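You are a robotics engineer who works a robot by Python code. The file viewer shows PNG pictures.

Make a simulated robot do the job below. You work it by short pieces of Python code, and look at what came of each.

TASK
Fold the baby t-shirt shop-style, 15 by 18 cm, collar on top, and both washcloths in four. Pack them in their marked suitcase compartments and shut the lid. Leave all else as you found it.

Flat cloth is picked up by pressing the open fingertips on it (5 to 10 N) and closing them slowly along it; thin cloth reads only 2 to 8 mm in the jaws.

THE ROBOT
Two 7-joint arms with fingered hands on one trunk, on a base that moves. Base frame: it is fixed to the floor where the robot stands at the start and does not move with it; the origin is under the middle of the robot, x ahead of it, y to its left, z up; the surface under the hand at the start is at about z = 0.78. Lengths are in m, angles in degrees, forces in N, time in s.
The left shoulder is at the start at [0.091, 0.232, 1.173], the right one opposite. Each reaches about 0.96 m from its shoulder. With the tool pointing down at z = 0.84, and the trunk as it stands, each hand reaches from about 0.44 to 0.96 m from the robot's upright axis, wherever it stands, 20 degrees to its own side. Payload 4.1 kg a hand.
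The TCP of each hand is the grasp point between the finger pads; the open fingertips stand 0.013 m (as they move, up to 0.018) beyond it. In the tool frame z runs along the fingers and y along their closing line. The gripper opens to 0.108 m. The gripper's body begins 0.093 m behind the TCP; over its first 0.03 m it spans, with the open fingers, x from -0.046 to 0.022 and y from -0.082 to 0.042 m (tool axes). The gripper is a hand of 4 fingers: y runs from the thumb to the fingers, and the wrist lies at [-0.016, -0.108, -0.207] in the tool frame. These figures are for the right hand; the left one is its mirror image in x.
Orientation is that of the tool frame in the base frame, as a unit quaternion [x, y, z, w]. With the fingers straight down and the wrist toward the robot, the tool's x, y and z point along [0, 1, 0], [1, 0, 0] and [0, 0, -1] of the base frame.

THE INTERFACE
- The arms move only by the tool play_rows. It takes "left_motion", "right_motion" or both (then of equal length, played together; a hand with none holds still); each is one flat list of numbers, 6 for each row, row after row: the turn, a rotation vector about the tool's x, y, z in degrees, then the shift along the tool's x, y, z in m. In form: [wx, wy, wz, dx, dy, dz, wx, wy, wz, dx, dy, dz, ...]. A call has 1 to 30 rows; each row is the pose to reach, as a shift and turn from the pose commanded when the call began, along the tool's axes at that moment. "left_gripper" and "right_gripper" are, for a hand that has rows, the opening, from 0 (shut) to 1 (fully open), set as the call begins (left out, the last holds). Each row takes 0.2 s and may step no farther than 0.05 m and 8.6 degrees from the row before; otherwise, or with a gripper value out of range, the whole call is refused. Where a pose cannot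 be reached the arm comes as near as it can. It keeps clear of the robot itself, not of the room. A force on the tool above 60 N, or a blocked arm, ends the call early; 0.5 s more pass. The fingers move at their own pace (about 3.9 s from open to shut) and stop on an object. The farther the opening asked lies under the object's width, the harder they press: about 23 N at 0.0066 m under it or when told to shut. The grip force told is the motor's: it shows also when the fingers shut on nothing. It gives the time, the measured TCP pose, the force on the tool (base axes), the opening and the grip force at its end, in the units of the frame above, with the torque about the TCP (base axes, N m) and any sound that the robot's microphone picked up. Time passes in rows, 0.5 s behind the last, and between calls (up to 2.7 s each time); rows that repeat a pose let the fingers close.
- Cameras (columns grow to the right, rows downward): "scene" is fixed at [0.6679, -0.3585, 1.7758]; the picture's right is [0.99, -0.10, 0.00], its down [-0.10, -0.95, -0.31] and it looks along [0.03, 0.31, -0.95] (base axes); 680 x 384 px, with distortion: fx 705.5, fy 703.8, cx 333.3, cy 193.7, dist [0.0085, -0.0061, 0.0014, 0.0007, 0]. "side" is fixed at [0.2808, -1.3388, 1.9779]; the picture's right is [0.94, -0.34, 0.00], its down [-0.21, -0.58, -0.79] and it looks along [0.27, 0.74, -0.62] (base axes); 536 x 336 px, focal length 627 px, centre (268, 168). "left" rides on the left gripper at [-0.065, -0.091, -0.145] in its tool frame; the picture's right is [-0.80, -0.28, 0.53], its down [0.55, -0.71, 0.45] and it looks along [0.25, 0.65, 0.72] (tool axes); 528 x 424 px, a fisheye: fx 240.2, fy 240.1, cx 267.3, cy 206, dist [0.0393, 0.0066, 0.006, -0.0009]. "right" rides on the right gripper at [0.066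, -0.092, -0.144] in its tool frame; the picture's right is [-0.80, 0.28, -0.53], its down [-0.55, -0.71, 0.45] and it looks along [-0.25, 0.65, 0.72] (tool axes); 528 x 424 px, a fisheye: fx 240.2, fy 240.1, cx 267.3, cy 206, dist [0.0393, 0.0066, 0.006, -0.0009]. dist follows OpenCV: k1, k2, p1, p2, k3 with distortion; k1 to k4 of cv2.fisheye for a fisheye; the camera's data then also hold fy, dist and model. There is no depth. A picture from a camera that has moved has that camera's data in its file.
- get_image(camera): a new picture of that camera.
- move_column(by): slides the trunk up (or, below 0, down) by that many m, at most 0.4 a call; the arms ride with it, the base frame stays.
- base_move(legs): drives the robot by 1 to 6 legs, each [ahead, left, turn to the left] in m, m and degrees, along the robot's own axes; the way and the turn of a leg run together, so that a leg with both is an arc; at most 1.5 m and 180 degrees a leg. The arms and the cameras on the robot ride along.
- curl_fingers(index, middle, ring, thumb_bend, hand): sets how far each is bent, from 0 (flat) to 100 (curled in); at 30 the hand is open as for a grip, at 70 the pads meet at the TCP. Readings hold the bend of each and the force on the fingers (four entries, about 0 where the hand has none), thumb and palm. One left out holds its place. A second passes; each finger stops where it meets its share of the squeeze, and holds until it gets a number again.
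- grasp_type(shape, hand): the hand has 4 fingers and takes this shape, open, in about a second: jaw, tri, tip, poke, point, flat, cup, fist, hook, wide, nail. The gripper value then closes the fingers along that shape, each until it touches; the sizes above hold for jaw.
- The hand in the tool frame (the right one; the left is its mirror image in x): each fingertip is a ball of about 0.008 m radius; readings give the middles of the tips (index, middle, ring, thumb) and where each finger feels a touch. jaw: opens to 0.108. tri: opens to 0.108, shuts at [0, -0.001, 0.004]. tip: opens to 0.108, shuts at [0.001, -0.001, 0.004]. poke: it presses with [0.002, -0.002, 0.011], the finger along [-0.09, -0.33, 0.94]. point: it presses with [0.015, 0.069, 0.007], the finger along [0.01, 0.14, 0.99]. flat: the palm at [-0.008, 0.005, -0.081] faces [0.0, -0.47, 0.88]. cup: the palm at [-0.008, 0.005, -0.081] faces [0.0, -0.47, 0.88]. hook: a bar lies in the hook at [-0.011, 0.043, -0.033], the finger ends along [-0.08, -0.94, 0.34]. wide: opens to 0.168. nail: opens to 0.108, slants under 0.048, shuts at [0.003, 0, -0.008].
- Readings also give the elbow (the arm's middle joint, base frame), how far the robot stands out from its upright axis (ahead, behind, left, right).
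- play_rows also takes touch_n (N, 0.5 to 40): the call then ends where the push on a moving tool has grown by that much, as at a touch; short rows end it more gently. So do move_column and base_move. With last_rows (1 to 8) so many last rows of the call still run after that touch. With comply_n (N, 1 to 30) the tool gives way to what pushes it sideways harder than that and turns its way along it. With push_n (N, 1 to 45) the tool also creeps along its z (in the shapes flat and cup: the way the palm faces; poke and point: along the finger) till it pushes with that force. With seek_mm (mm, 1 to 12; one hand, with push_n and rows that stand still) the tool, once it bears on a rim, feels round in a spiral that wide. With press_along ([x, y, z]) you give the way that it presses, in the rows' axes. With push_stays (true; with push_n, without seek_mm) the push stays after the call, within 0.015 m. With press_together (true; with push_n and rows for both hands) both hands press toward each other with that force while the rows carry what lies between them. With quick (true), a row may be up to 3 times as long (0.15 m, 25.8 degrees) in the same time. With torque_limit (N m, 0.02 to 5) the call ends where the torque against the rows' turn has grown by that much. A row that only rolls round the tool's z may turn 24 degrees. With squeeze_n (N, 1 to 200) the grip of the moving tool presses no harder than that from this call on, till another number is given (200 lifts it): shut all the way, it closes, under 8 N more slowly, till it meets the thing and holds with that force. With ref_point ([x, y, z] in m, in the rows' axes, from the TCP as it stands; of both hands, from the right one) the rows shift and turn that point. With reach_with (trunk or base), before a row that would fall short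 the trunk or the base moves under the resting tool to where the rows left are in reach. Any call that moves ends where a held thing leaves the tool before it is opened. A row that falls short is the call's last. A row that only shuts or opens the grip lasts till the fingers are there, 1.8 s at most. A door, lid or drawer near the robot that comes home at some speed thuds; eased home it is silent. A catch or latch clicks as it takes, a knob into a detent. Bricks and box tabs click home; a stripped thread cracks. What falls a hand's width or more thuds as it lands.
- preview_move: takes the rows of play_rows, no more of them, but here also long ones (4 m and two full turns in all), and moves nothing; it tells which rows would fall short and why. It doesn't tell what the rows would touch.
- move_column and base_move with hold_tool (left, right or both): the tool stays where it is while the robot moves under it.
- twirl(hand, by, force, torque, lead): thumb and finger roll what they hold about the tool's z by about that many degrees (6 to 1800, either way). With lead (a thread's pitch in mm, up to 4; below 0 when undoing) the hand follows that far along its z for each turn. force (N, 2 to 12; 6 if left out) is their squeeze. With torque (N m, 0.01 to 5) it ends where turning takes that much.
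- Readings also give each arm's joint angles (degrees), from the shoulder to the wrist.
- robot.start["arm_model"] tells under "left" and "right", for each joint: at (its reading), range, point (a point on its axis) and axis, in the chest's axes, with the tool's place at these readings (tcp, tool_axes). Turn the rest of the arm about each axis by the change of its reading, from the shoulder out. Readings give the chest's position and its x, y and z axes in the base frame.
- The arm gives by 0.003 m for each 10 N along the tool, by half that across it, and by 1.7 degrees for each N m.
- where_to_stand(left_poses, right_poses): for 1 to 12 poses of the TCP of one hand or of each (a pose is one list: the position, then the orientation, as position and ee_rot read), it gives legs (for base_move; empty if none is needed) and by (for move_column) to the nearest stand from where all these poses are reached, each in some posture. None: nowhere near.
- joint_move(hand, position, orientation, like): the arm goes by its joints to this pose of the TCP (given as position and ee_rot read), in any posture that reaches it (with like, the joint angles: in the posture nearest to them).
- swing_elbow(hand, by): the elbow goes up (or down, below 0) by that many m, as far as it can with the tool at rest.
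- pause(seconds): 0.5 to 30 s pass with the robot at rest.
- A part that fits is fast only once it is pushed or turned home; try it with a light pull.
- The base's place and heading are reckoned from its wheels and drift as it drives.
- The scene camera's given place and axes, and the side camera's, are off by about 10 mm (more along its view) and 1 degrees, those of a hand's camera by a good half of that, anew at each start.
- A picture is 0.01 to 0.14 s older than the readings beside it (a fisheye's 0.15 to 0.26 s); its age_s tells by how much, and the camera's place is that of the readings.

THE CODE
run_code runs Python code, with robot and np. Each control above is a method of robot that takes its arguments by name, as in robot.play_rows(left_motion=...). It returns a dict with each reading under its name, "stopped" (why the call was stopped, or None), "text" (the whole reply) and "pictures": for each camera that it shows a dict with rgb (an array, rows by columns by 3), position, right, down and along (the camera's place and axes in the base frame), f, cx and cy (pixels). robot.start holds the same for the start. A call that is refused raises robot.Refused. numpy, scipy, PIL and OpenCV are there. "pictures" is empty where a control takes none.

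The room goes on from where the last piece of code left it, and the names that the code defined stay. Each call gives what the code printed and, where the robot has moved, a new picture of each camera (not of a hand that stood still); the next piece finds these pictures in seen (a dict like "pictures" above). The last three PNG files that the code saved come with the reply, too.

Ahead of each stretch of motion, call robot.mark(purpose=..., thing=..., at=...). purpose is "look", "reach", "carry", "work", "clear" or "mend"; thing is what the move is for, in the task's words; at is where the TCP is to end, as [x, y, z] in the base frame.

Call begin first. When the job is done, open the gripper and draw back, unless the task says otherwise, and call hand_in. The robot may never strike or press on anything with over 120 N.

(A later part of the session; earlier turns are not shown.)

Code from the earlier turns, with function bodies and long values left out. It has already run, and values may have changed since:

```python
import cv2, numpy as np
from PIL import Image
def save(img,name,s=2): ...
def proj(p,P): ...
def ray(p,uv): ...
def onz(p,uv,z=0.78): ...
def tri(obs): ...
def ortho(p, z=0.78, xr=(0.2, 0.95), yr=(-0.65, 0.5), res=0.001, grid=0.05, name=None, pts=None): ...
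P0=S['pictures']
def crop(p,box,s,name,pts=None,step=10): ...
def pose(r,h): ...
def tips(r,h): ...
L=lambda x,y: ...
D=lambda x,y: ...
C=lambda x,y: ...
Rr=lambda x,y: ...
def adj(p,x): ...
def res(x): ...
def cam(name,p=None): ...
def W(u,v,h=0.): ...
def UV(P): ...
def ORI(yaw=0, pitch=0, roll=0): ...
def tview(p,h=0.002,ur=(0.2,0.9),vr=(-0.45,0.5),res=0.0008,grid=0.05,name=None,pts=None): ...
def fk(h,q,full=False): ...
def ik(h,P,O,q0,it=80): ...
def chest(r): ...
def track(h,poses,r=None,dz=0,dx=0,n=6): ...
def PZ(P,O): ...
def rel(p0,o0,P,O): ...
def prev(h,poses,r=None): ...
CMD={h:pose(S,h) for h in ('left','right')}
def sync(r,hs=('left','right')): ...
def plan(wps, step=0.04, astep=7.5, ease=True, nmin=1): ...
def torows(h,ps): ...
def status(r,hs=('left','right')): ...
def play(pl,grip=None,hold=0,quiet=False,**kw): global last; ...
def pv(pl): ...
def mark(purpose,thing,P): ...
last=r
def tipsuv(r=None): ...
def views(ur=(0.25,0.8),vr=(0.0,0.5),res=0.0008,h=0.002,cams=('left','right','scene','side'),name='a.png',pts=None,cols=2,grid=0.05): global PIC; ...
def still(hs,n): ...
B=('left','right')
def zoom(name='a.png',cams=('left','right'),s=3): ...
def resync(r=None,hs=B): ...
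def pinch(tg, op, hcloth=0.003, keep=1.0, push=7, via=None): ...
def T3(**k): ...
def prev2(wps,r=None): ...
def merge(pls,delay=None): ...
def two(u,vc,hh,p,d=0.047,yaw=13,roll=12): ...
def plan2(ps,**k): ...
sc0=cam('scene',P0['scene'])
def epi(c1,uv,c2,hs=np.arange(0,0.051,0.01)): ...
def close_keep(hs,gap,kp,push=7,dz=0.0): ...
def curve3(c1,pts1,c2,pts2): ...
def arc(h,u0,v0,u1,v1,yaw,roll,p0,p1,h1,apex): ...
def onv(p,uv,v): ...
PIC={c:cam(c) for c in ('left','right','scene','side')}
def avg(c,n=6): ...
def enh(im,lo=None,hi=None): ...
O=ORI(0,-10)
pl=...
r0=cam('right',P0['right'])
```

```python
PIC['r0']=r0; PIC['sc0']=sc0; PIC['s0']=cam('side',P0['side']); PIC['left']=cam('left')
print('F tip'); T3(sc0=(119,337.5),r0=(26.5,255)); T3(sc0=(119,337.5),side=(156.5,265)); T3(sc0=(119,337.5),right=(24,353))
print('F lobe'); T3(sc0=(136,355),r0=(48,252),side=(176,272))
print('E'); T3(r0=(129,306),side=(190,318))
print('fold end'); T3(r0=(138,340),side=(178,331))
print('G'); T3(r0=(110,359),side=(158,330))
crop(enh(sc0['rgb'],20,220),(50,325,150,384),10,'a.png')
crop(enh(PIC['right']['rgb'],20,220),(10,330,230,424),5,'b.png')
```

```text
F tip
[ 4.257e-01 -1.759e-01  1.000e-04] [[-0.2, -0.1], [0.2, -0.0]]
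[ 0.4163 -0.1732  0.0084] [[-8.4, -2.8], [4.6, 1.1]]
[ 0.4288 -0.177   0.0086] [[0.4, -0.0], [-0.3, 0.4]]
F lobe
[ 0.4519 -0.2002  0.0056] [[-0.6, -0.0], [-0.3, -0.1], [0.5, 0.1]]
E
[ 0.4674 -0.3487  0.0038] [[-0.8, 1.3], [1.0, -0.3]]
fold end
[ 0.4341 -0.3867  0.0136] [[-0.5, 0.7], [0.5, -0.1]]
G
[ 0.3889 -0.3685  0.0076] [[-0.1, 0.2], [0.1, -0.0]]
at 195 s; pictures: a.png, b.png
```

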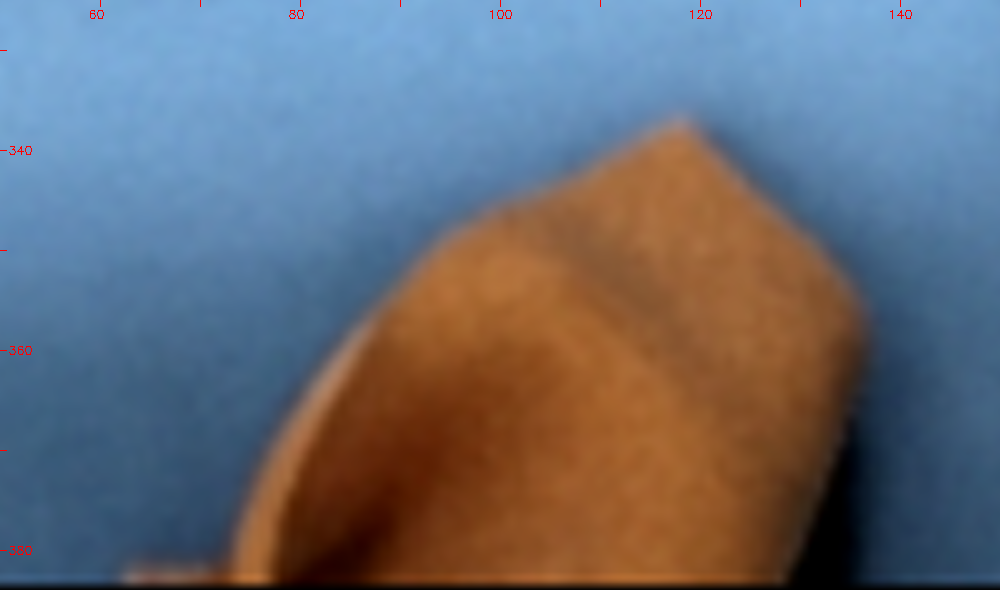

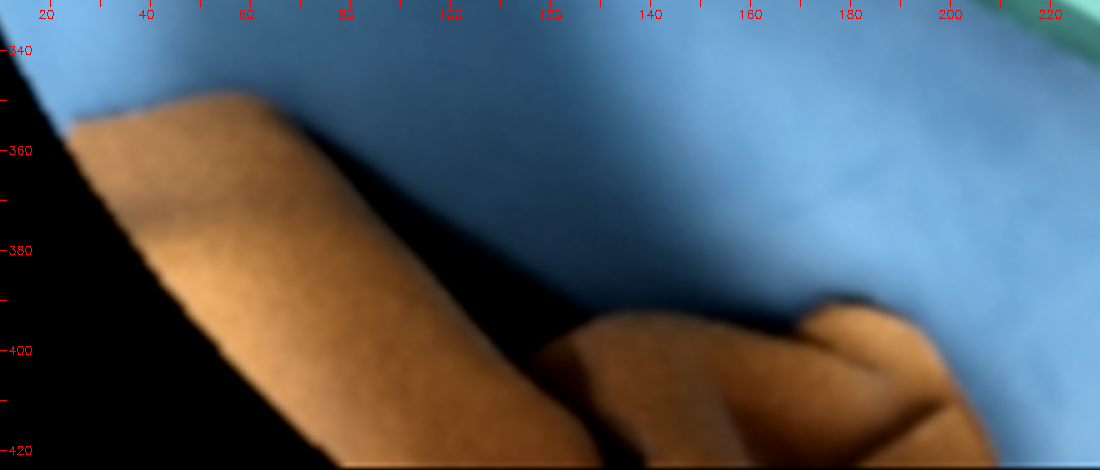

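```python
mark('reach','orange washcloth',W(0.427,-0.195,0.08))
pa=plan({'left':[(W(0.52,0.10,0.14),ORI(-80,3,0)),(W(0.45,-0.12,0.11),ORI(-88,3,0)),(W(0.428,-0.19,0.075),ORI(-90,0,0))]},step=0.042)
pb=plan({'right':[(W(0.53,-0.35,0.12),ORI(15,0,0)),(W(0.475,-0.37,0.095),ORI(25,0,3))]},step=0.025)
pl=merge([pa,pb])
if pv(pl):
    r=play(pl,grip={'left':0.27,'right':0.27})
    for c in ('left','right','side','scene'): PIC[c]=avg(c,3)
    crop(enh(PIC['right']['rgb'],10,230),(20,110,320,400),4,'a.png'); crop(enh(PIC['left']['rgb'],10,230),(200,80,450,330),4,'b.png')
```

```text
16 rows: every row is in reach
left uvh [ 0.4289 -0.1908  0.0756] err [ 0.0008 -0.0009  0.0006] 0.5 F [0.1, 0.0, 1.4] w 0.0277 gf 0.1 ff [0.0, 0.1, 0.0, 0.0, 0.0, 0.0] q [48, 6, -76, 98, 48, -59, -2]
right uvh [ 0.4753 -0.3708  0.0945] err [ 0.0002 -0.0008 -0.0005] 0.3 F [2.4, -0.3, -0.1] w 0.0302 gf 0.1 ff [0.0, 0.1, 0.1, 0.0, 0.0, 0.1] q [23, 93, -79, 117, -15, -14, 98]
t 199.7 stopped None []
at 200 s; pictures: scene, right, left, side, a.png, b.png
```

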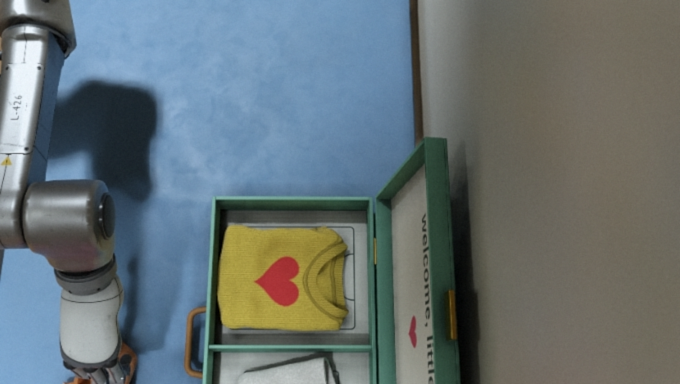

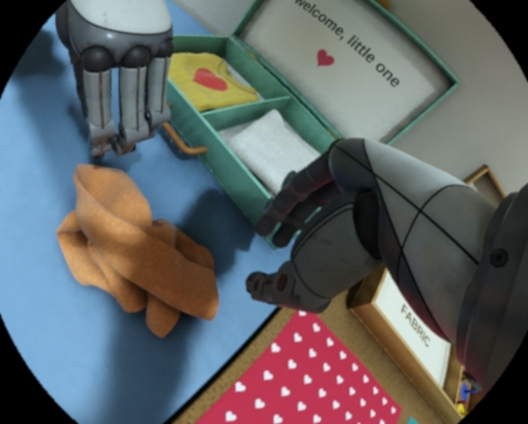

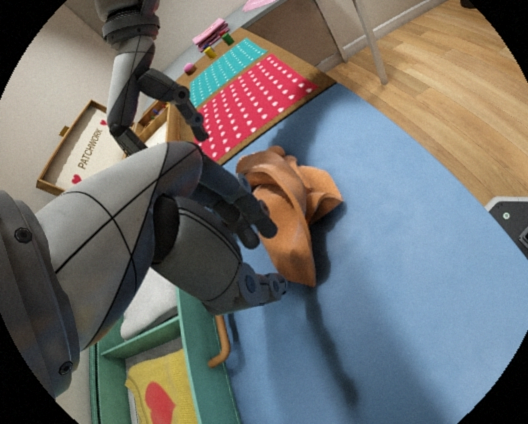

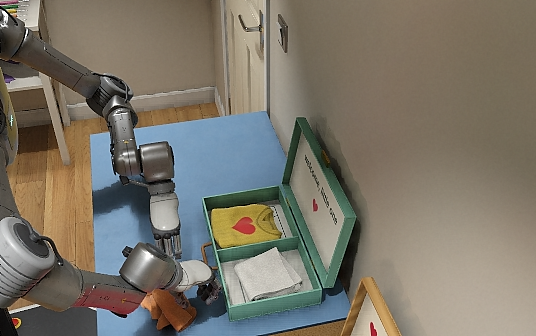

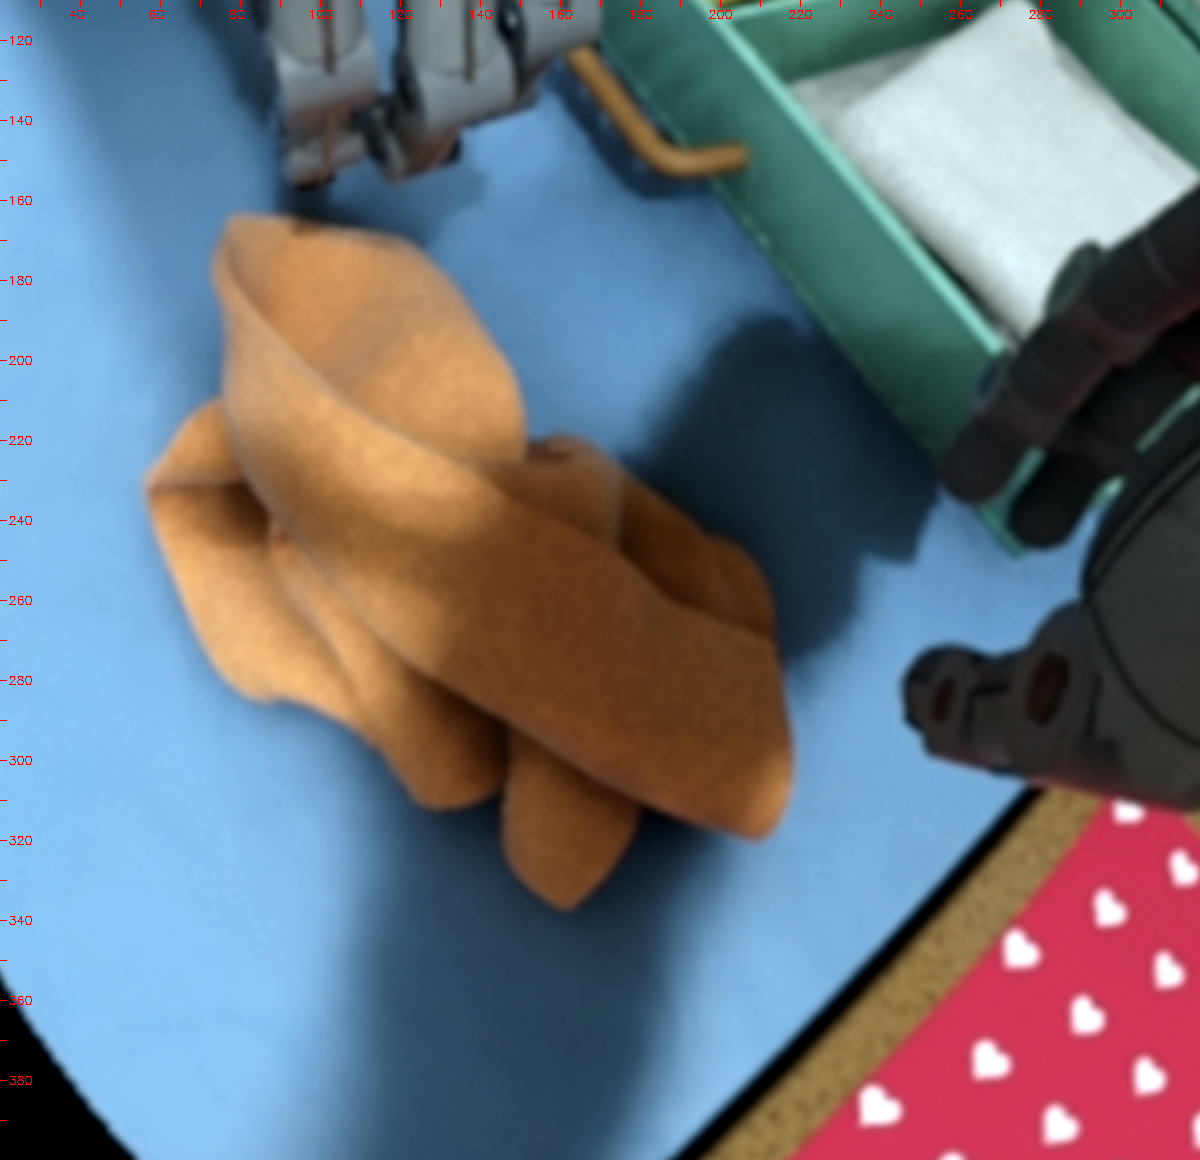

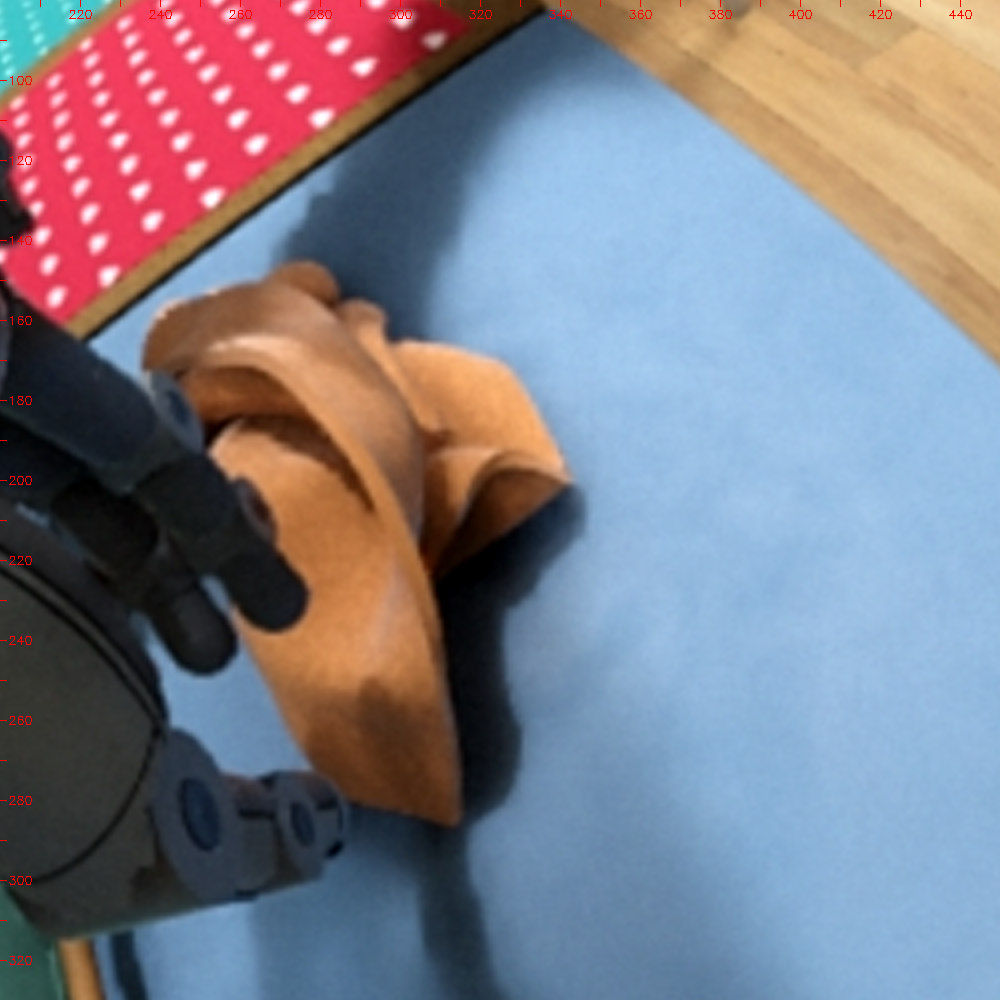

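```python
views((0.30,0.60),(-0.44,-0.10),res=0.0006,h=0.006,name='a.png')
ims=[cv2.resize(avg(c,4)['rgb'],None,fx=1.6,fy=1.6,interpolation=cv2.INTER_CUBIC) for c in ('left','right')]
Image.fromarray(np.hstack(ims)).save('b.png')
Image.fromarray(cv2.resize(avg('scene',4)['rgb'],None,fx=2,fy=2,interpolation=cv2.INTER_CUBIC)).save('c.png')
for h in B: print(h,UV(CMD[h][0]))
```

```text
left [ 0.428 -0.19   0.075]
right [ 0.475 -0.37   0.095]
at 200 s; pictures: a.png, b.png, c.png
```

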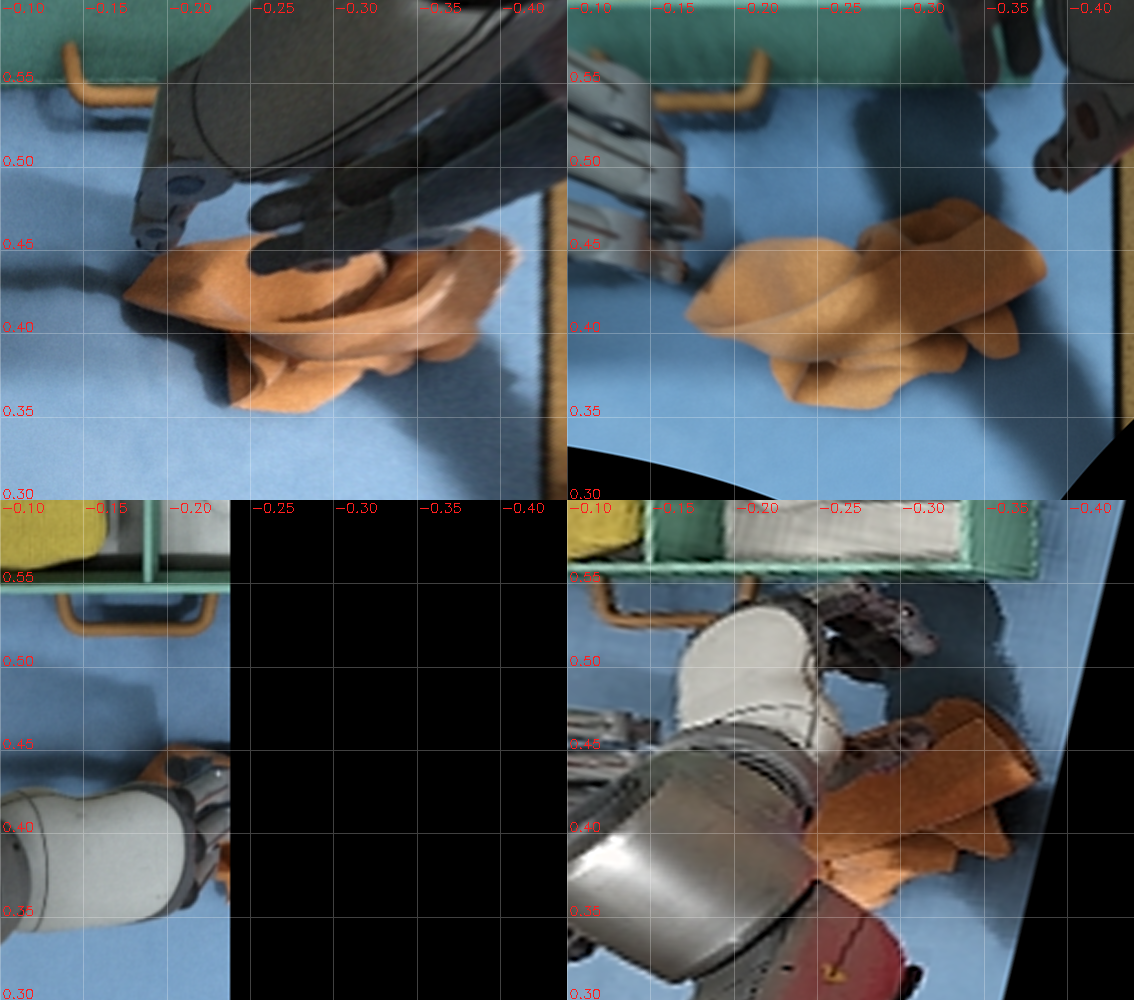

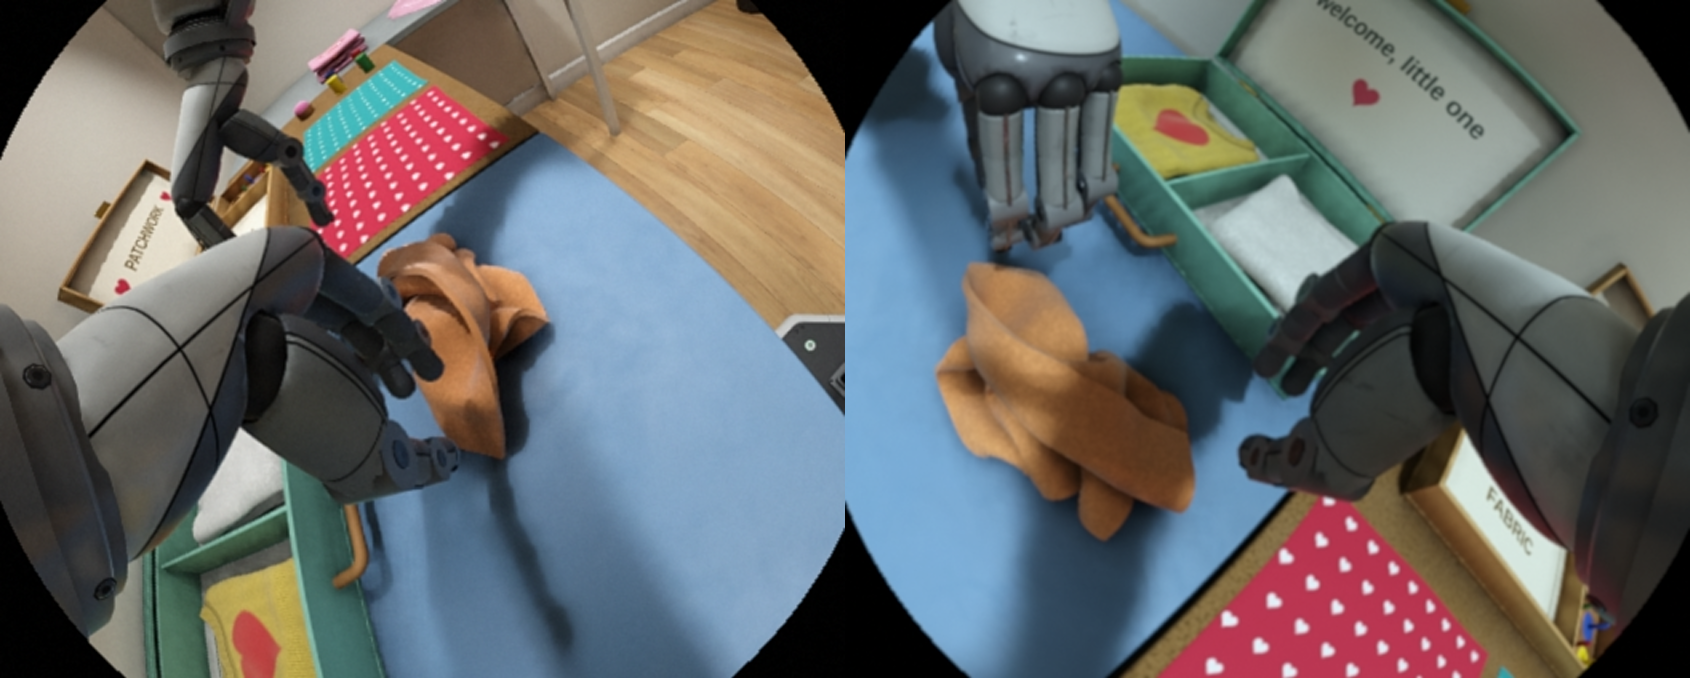

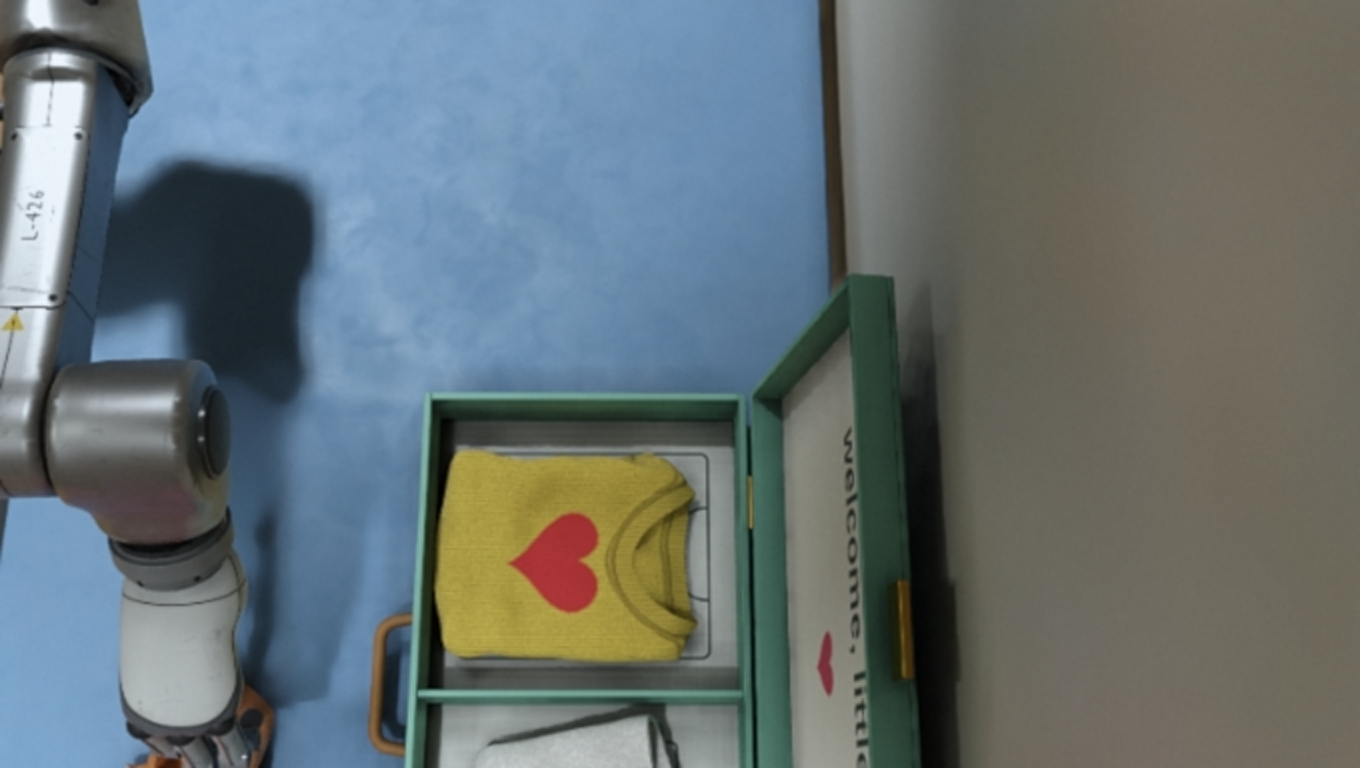

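```python
O=ORI(-90,0,0); P=W(0.429,-0.202,0.018)
mark('reach','orange washcloth, free corner',P)
pl=plan({'left':[(W(0.429,-0.200,0.04),O),(P,O)]},step=0.025)
if pv(pl):
    play(pl,quiet=True)
    r=play(still(['left'],3),push_n=7)
    print(UV(pose(r,'left')[0]).round(4), [t.round(3) for t in tipsuv(r)[:4]])
    PIC={c:cam(c) for c in ('left','right')}
    Image.fromarray(np.hstack([cv2.resize(PIC['left']['rgb'][130:400,130:400],None,fx=3,fy=3,interpolation=cv2.INTER_CUBIC),cv2.resize(PIC['right']['rgb'][60:330,0:270],None,fx=3,fy=3,interpolation=cv2.INTER_CUBIC)])).save('a.png')
```

```text
3 rows: every row is in reach
left uvh [ 0.4299 -0.2029  0.0169] err [ 0.0008 -0.0009 -0.0011] 0.4 F [-2.0, -0.6, 4.3] w 0.0283 gf 0.0 ff [0.1, 0.0, 0.1, 0.0, 0.0, 0.0] q [45, 3, -79, 88, 47, -52, -7]
t 201.5 stopped None []
[ 0.4299 -0.2029  0.0169] [array([ 0.421, -0.225,  0.013]), array([ 0.44 , -0.225,  0.013]), array([ 0.457, -0.226,  0.017]), array([ 0.431, -0.18 ,  0.015])]
at 202 s; pictures: scene, left, side, a.png
```

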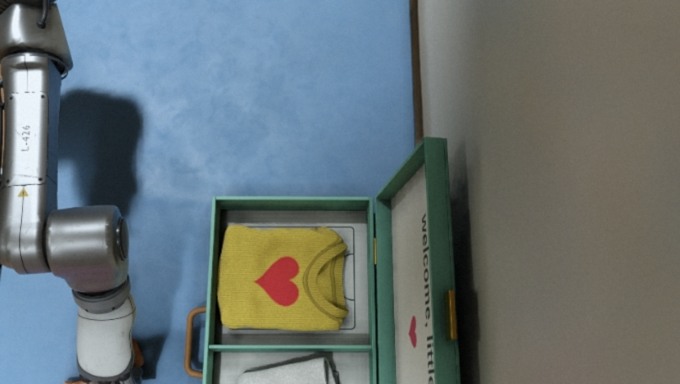

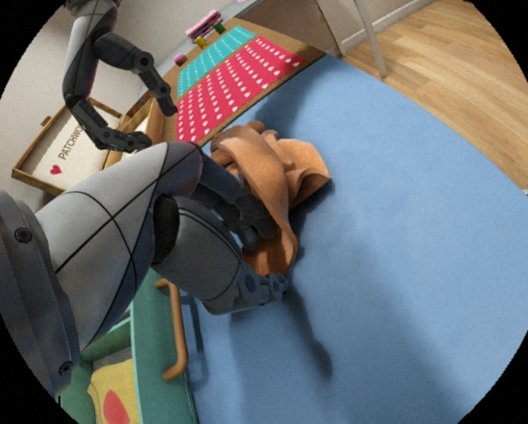

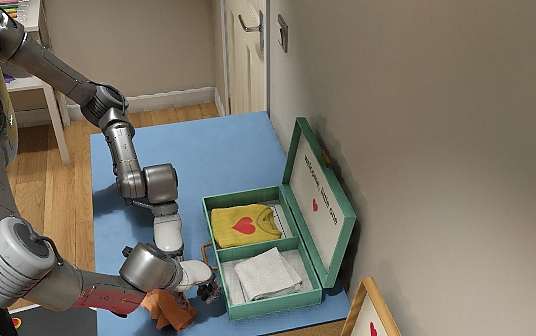

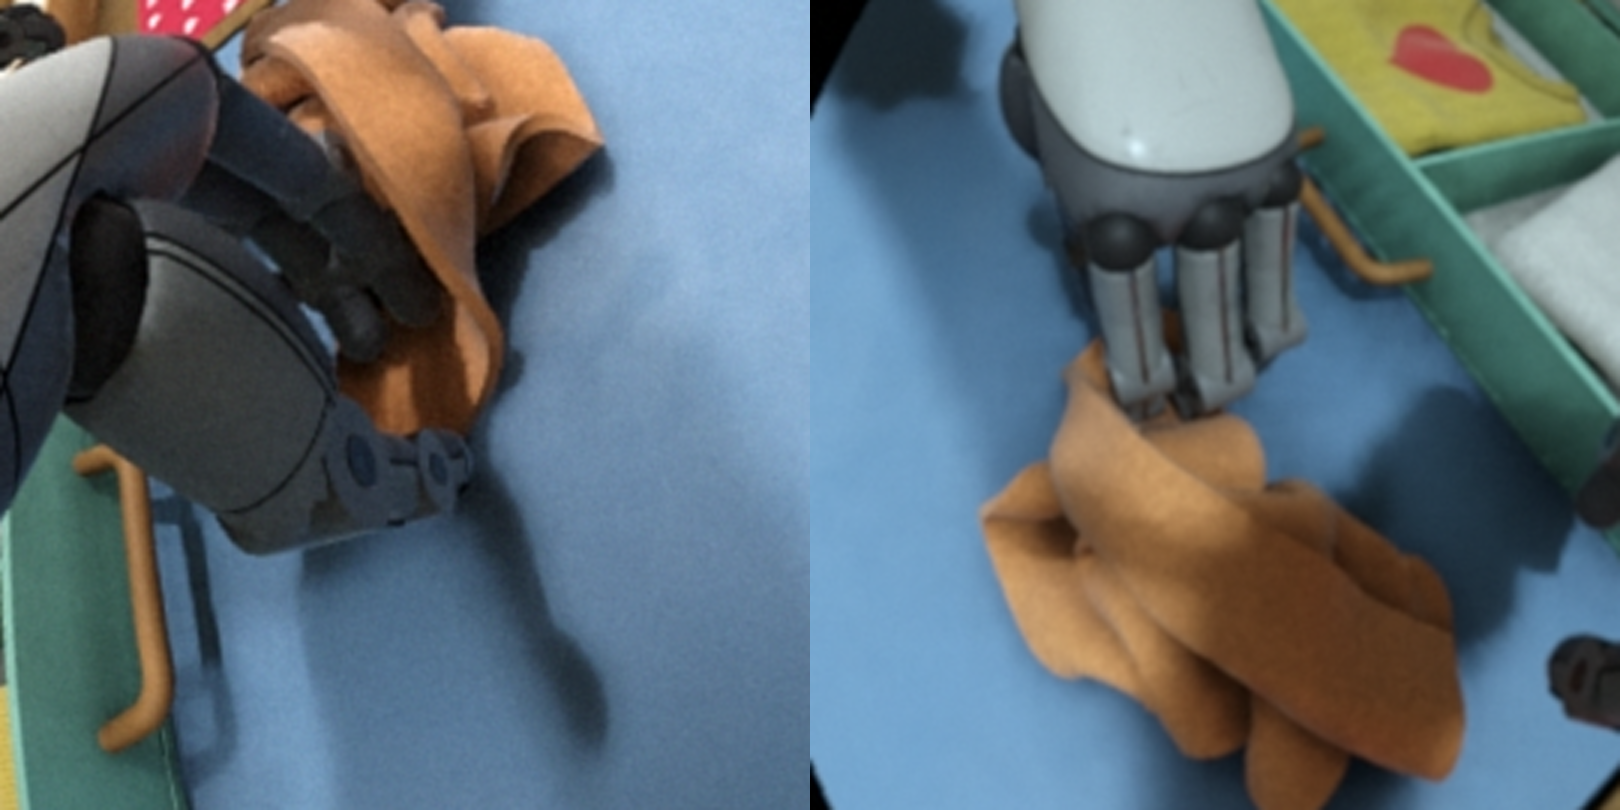

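```python
print(last['text'][:1500])
for h in B: print(h,UV(CMD[h][0]).round(4))
PIC={c:cam(c) for c in ('left','right')}
print({c:UV(PIC[c]['position']).round(3) for c in PIC})
Image.fromarray(np.hstack([cv2.resize(PIC['left']['rgb'][130:400,130:400],None,fx=3,fy=3,interpolation=cv2.INTER_CUBIC),cv2.resize(PIC['right']['rgb'][60:330,0:270],None,fx=3,fy=3,interpolation=cv2.INTER_CUBIC)])).save('a.png')
```

```text
clock: 201.5
left_position: [0.405, -0.2488, 0.7979]
left_ee_rot: [0.999, -0.053, 0.003, 0.0]
left_force: [-2.0, -0.6, 4.3]
left_mean force: [-2.01, -1.03, 3.77]
left_moment: [0.28, -0.24, 0.23]
left_gripper_width: 0.0283
left_finger_force: 0.0
left_shape: jaw
left_bend: [59.0, 60.0, 59.0, 60.0]
left_finger forces: [0.1, 0.0, 0.1, 0.0, 0.0, 0.0]
left_fingertips: [[-0.0091, 0.0218, 0.0042], [0.0097, 0.022, 0.0038], [0.027, 0.0228, 0.0002], [0.0011, -0.0232, 0.002]]
left_joint angles: [45.2, 2.6, -79.0, 87.9, 46.9, -52.3, -6.6]
left_elbow: [0.347, 0.191, 1.037]
right_position: [0.4317, -0.4207, 0.8753]
right_ee_rot: [0.584, 0.811, 0.016, -0.023]
right_force: [2.3, -0.4, -0.1]
right_mean force: [2.3, -0.33, -0.15]
right_moment: [0.12, 0.16, 0.18]
right_gripper_width: 0.0302
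right_finger_force: 0.2
right_shape: jaw
right_bend: [59.0, 59.0, 60.0, 59.0]
right_finger forces: [0.0, 0.0, 0.0, 0.0, 0.0, 0.0]
right_fingertips: [[0.0077, 0.0225, 0.0035], [-0.0104, 0.0216, 0.0036], [-0.0274, 0.0217, -0.0001], [-0.001, -0.023, 0.003]]
right_joint angles: [22.7, 93.1, -78.8, 117.0, -15.0, -13.9, 97.4]
right_elbow: [0.131, -0.619, 1.311]
left joints allow a turn about the tool's z of: [60.0, -50.0]
trunk travel left (down, up): [-0.816, 0.124]
robot x, y, heading: [0.0006, 0.0011, -0.1]
stands out: [0.5, 0.29, 0.3, 0.7]
chest position: [0.0034, -0.0033, 1.3082]
chest axes: [[1.0, 0.0, -0.0026], [0.0, 1.0, 0.0025], [0.0026, -0.0025, 1.0]]
left [ 0.429 -0.202  0.018]
right [ 0.475 -0.37   0.095]
{'left': array([ 0.362, -0.111,  0.161]), 'right': array([ 0.373, -0.357,  0.239])}
at 202 s; pictures: a.png
```

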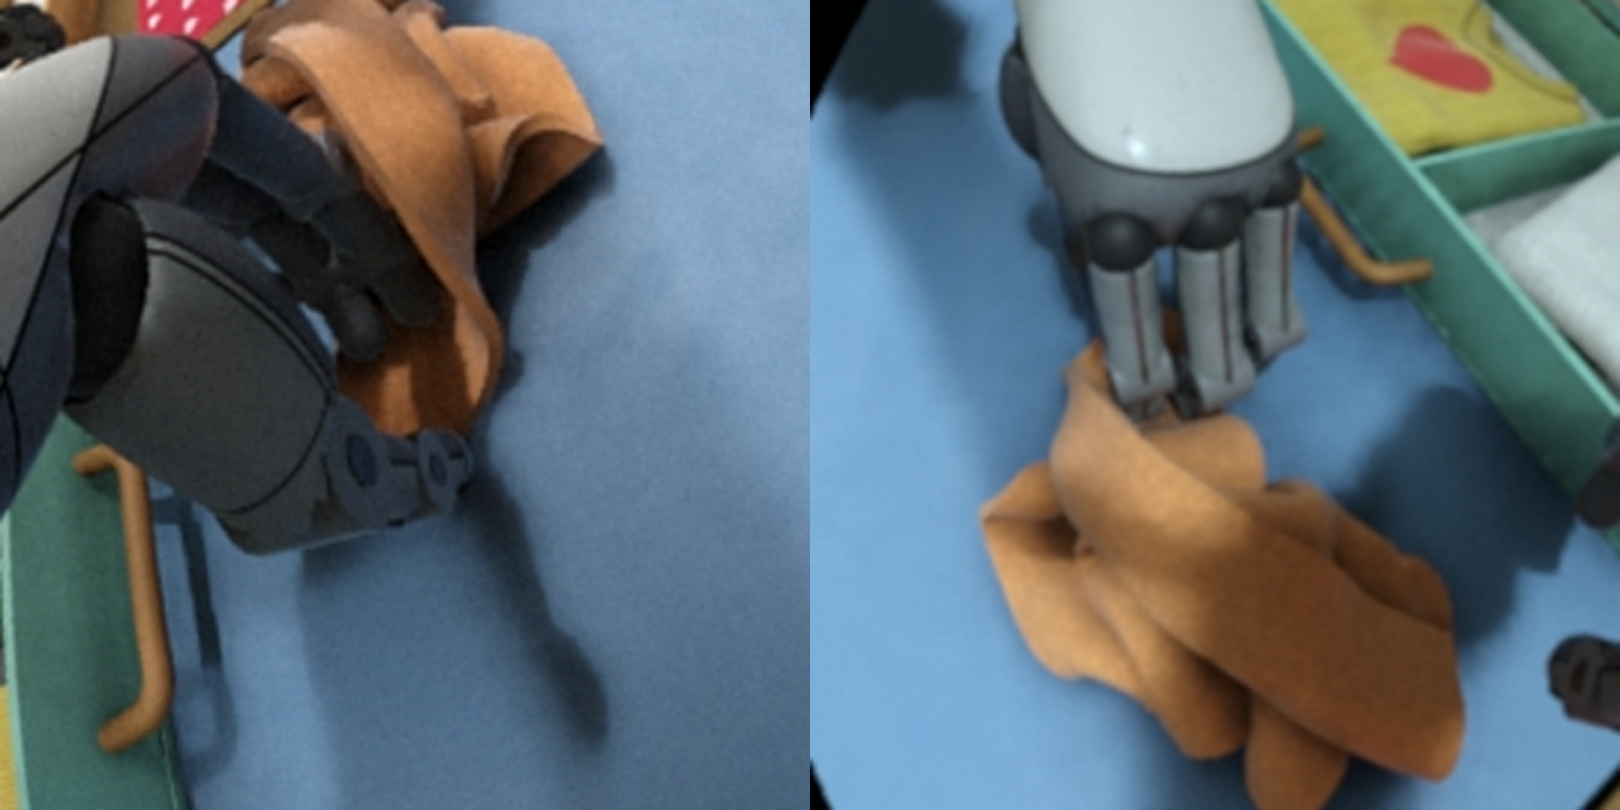

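```python
mark('reach','orange washcloth, free corner',W(0.429,-0.218,0.015))
CMD['left']=(CMD['left'][0],CMD['left'][1])
P=CMD['left'][0]
r=play({'left':[(P,ORI(-90,3,0))]*3},push_n=7)
print([t.round(4) for t in tipsuv(r)[:4]])
r=close_keep(['left'],0.028,-0.8)
print(UV(CMD['left'][0]))
mark('carry','orange washcloth, by its corner',W(0.44,-0.16,0.10))
pl=plan({'left':[(W(0.43,-0.208,0.045),ORI(-90,3,0)),(W(0.44,-0.16,0.10),ORI(-90,3,0))]},step=0.025)
if pv(pl): r=play(pl)
PIC={c:cam(c) for c in ('left','right')}
Image.fromarray(np.hstack([cv2.resize(PIC['left']['rgb'][130:400,130:400],None,fx=3,fy=3,interpolation=cv2.INTER_CUBIC),cv2.resize(PIC['right']['rgb'][60:330,0:270],None,fx=3,fy=3,interpolation=cv2.INTER_CUBIC)])).save('a.png')
```

```text
left uvh [ 0.4302 -0.2025  0.0149] err [ 0.0012 -0.0006 -0.0031] 0.4 F [-1.0, 0.2, 4.7] w 0.0284 gf 0.1 ff [0.0, 0.1, 0.0, 0.1, 0.1, 0.0] q [44, 4, -78, 88, 47, -49, -8]
t 202.6 stopped None []
[array([ 0.4212, -0.2245,  0.0119]), array([ 0.44  , -0.2247,  0.0124]), array([ 0.4573, -0.2252,  0.0161]), array([ 0.4312, -0.1795,  0.0116])]
left uvh [ 0.4303 -0.2163  0.0154] err [ 0.0012 -0.0008 -0.0026] 0.5 F [0.8, 0.5, 8.8] w 0.0 gf 22.9 ff [0.0, 0.0, 0.0, 0.0, 0.0, 0.1] q [44, 2, -79, 86, 47, -49, -8]
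t 204.7 stopped None []
[ 0.43033256 -0.2162839   0.01176   ]
5 rows: every row is in reach
left uvh [ 0.439  -0.16    0.1019] err [-0.001   0.0001  0.0019] 0.5 F [-0.2, -0.2, 0.3] w 0.0 gf 3.2 ff [0.0, 0.0, 0.0, 0.0, 0.0, 0.0] q [48, 12, -73, 104, 51, -58, -4]
t 206.2 stopped None []
at 206 s; pictures: scene, left, side, a.png
```

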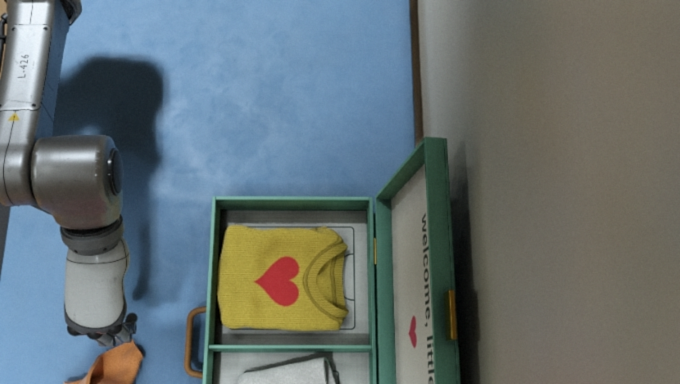

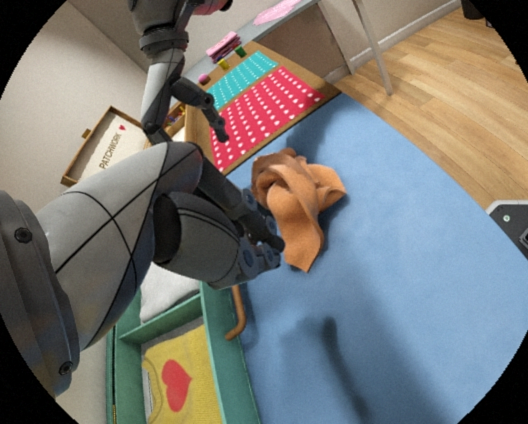

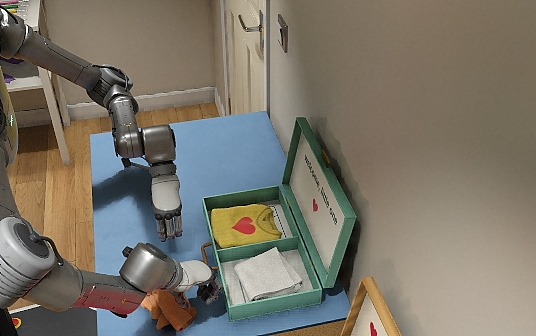

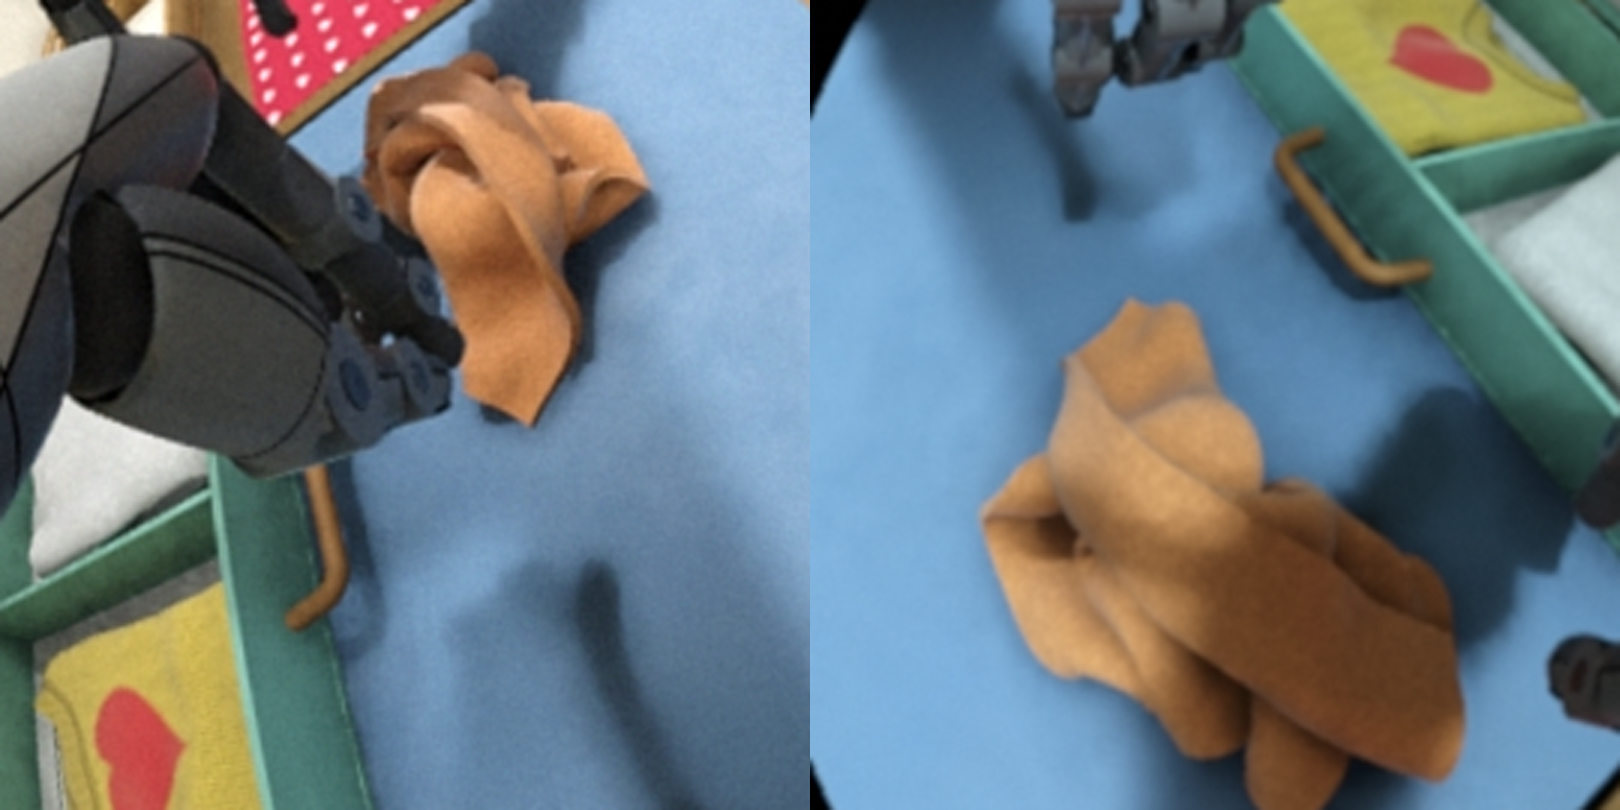

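```python
PIC.update({c:avg(c,6) for c in ('left','right','scene','side')})
crop(PIC['left'],(250,170,350,290),8,'a.png')
crop(PIC['right'],(50,140,170,260),8,'b.png')
crop(PIC['scene'],(60,320,170,384),9,'c.png')
```

```text
at 206 s; pictures: a.png, b.png, c.png
```

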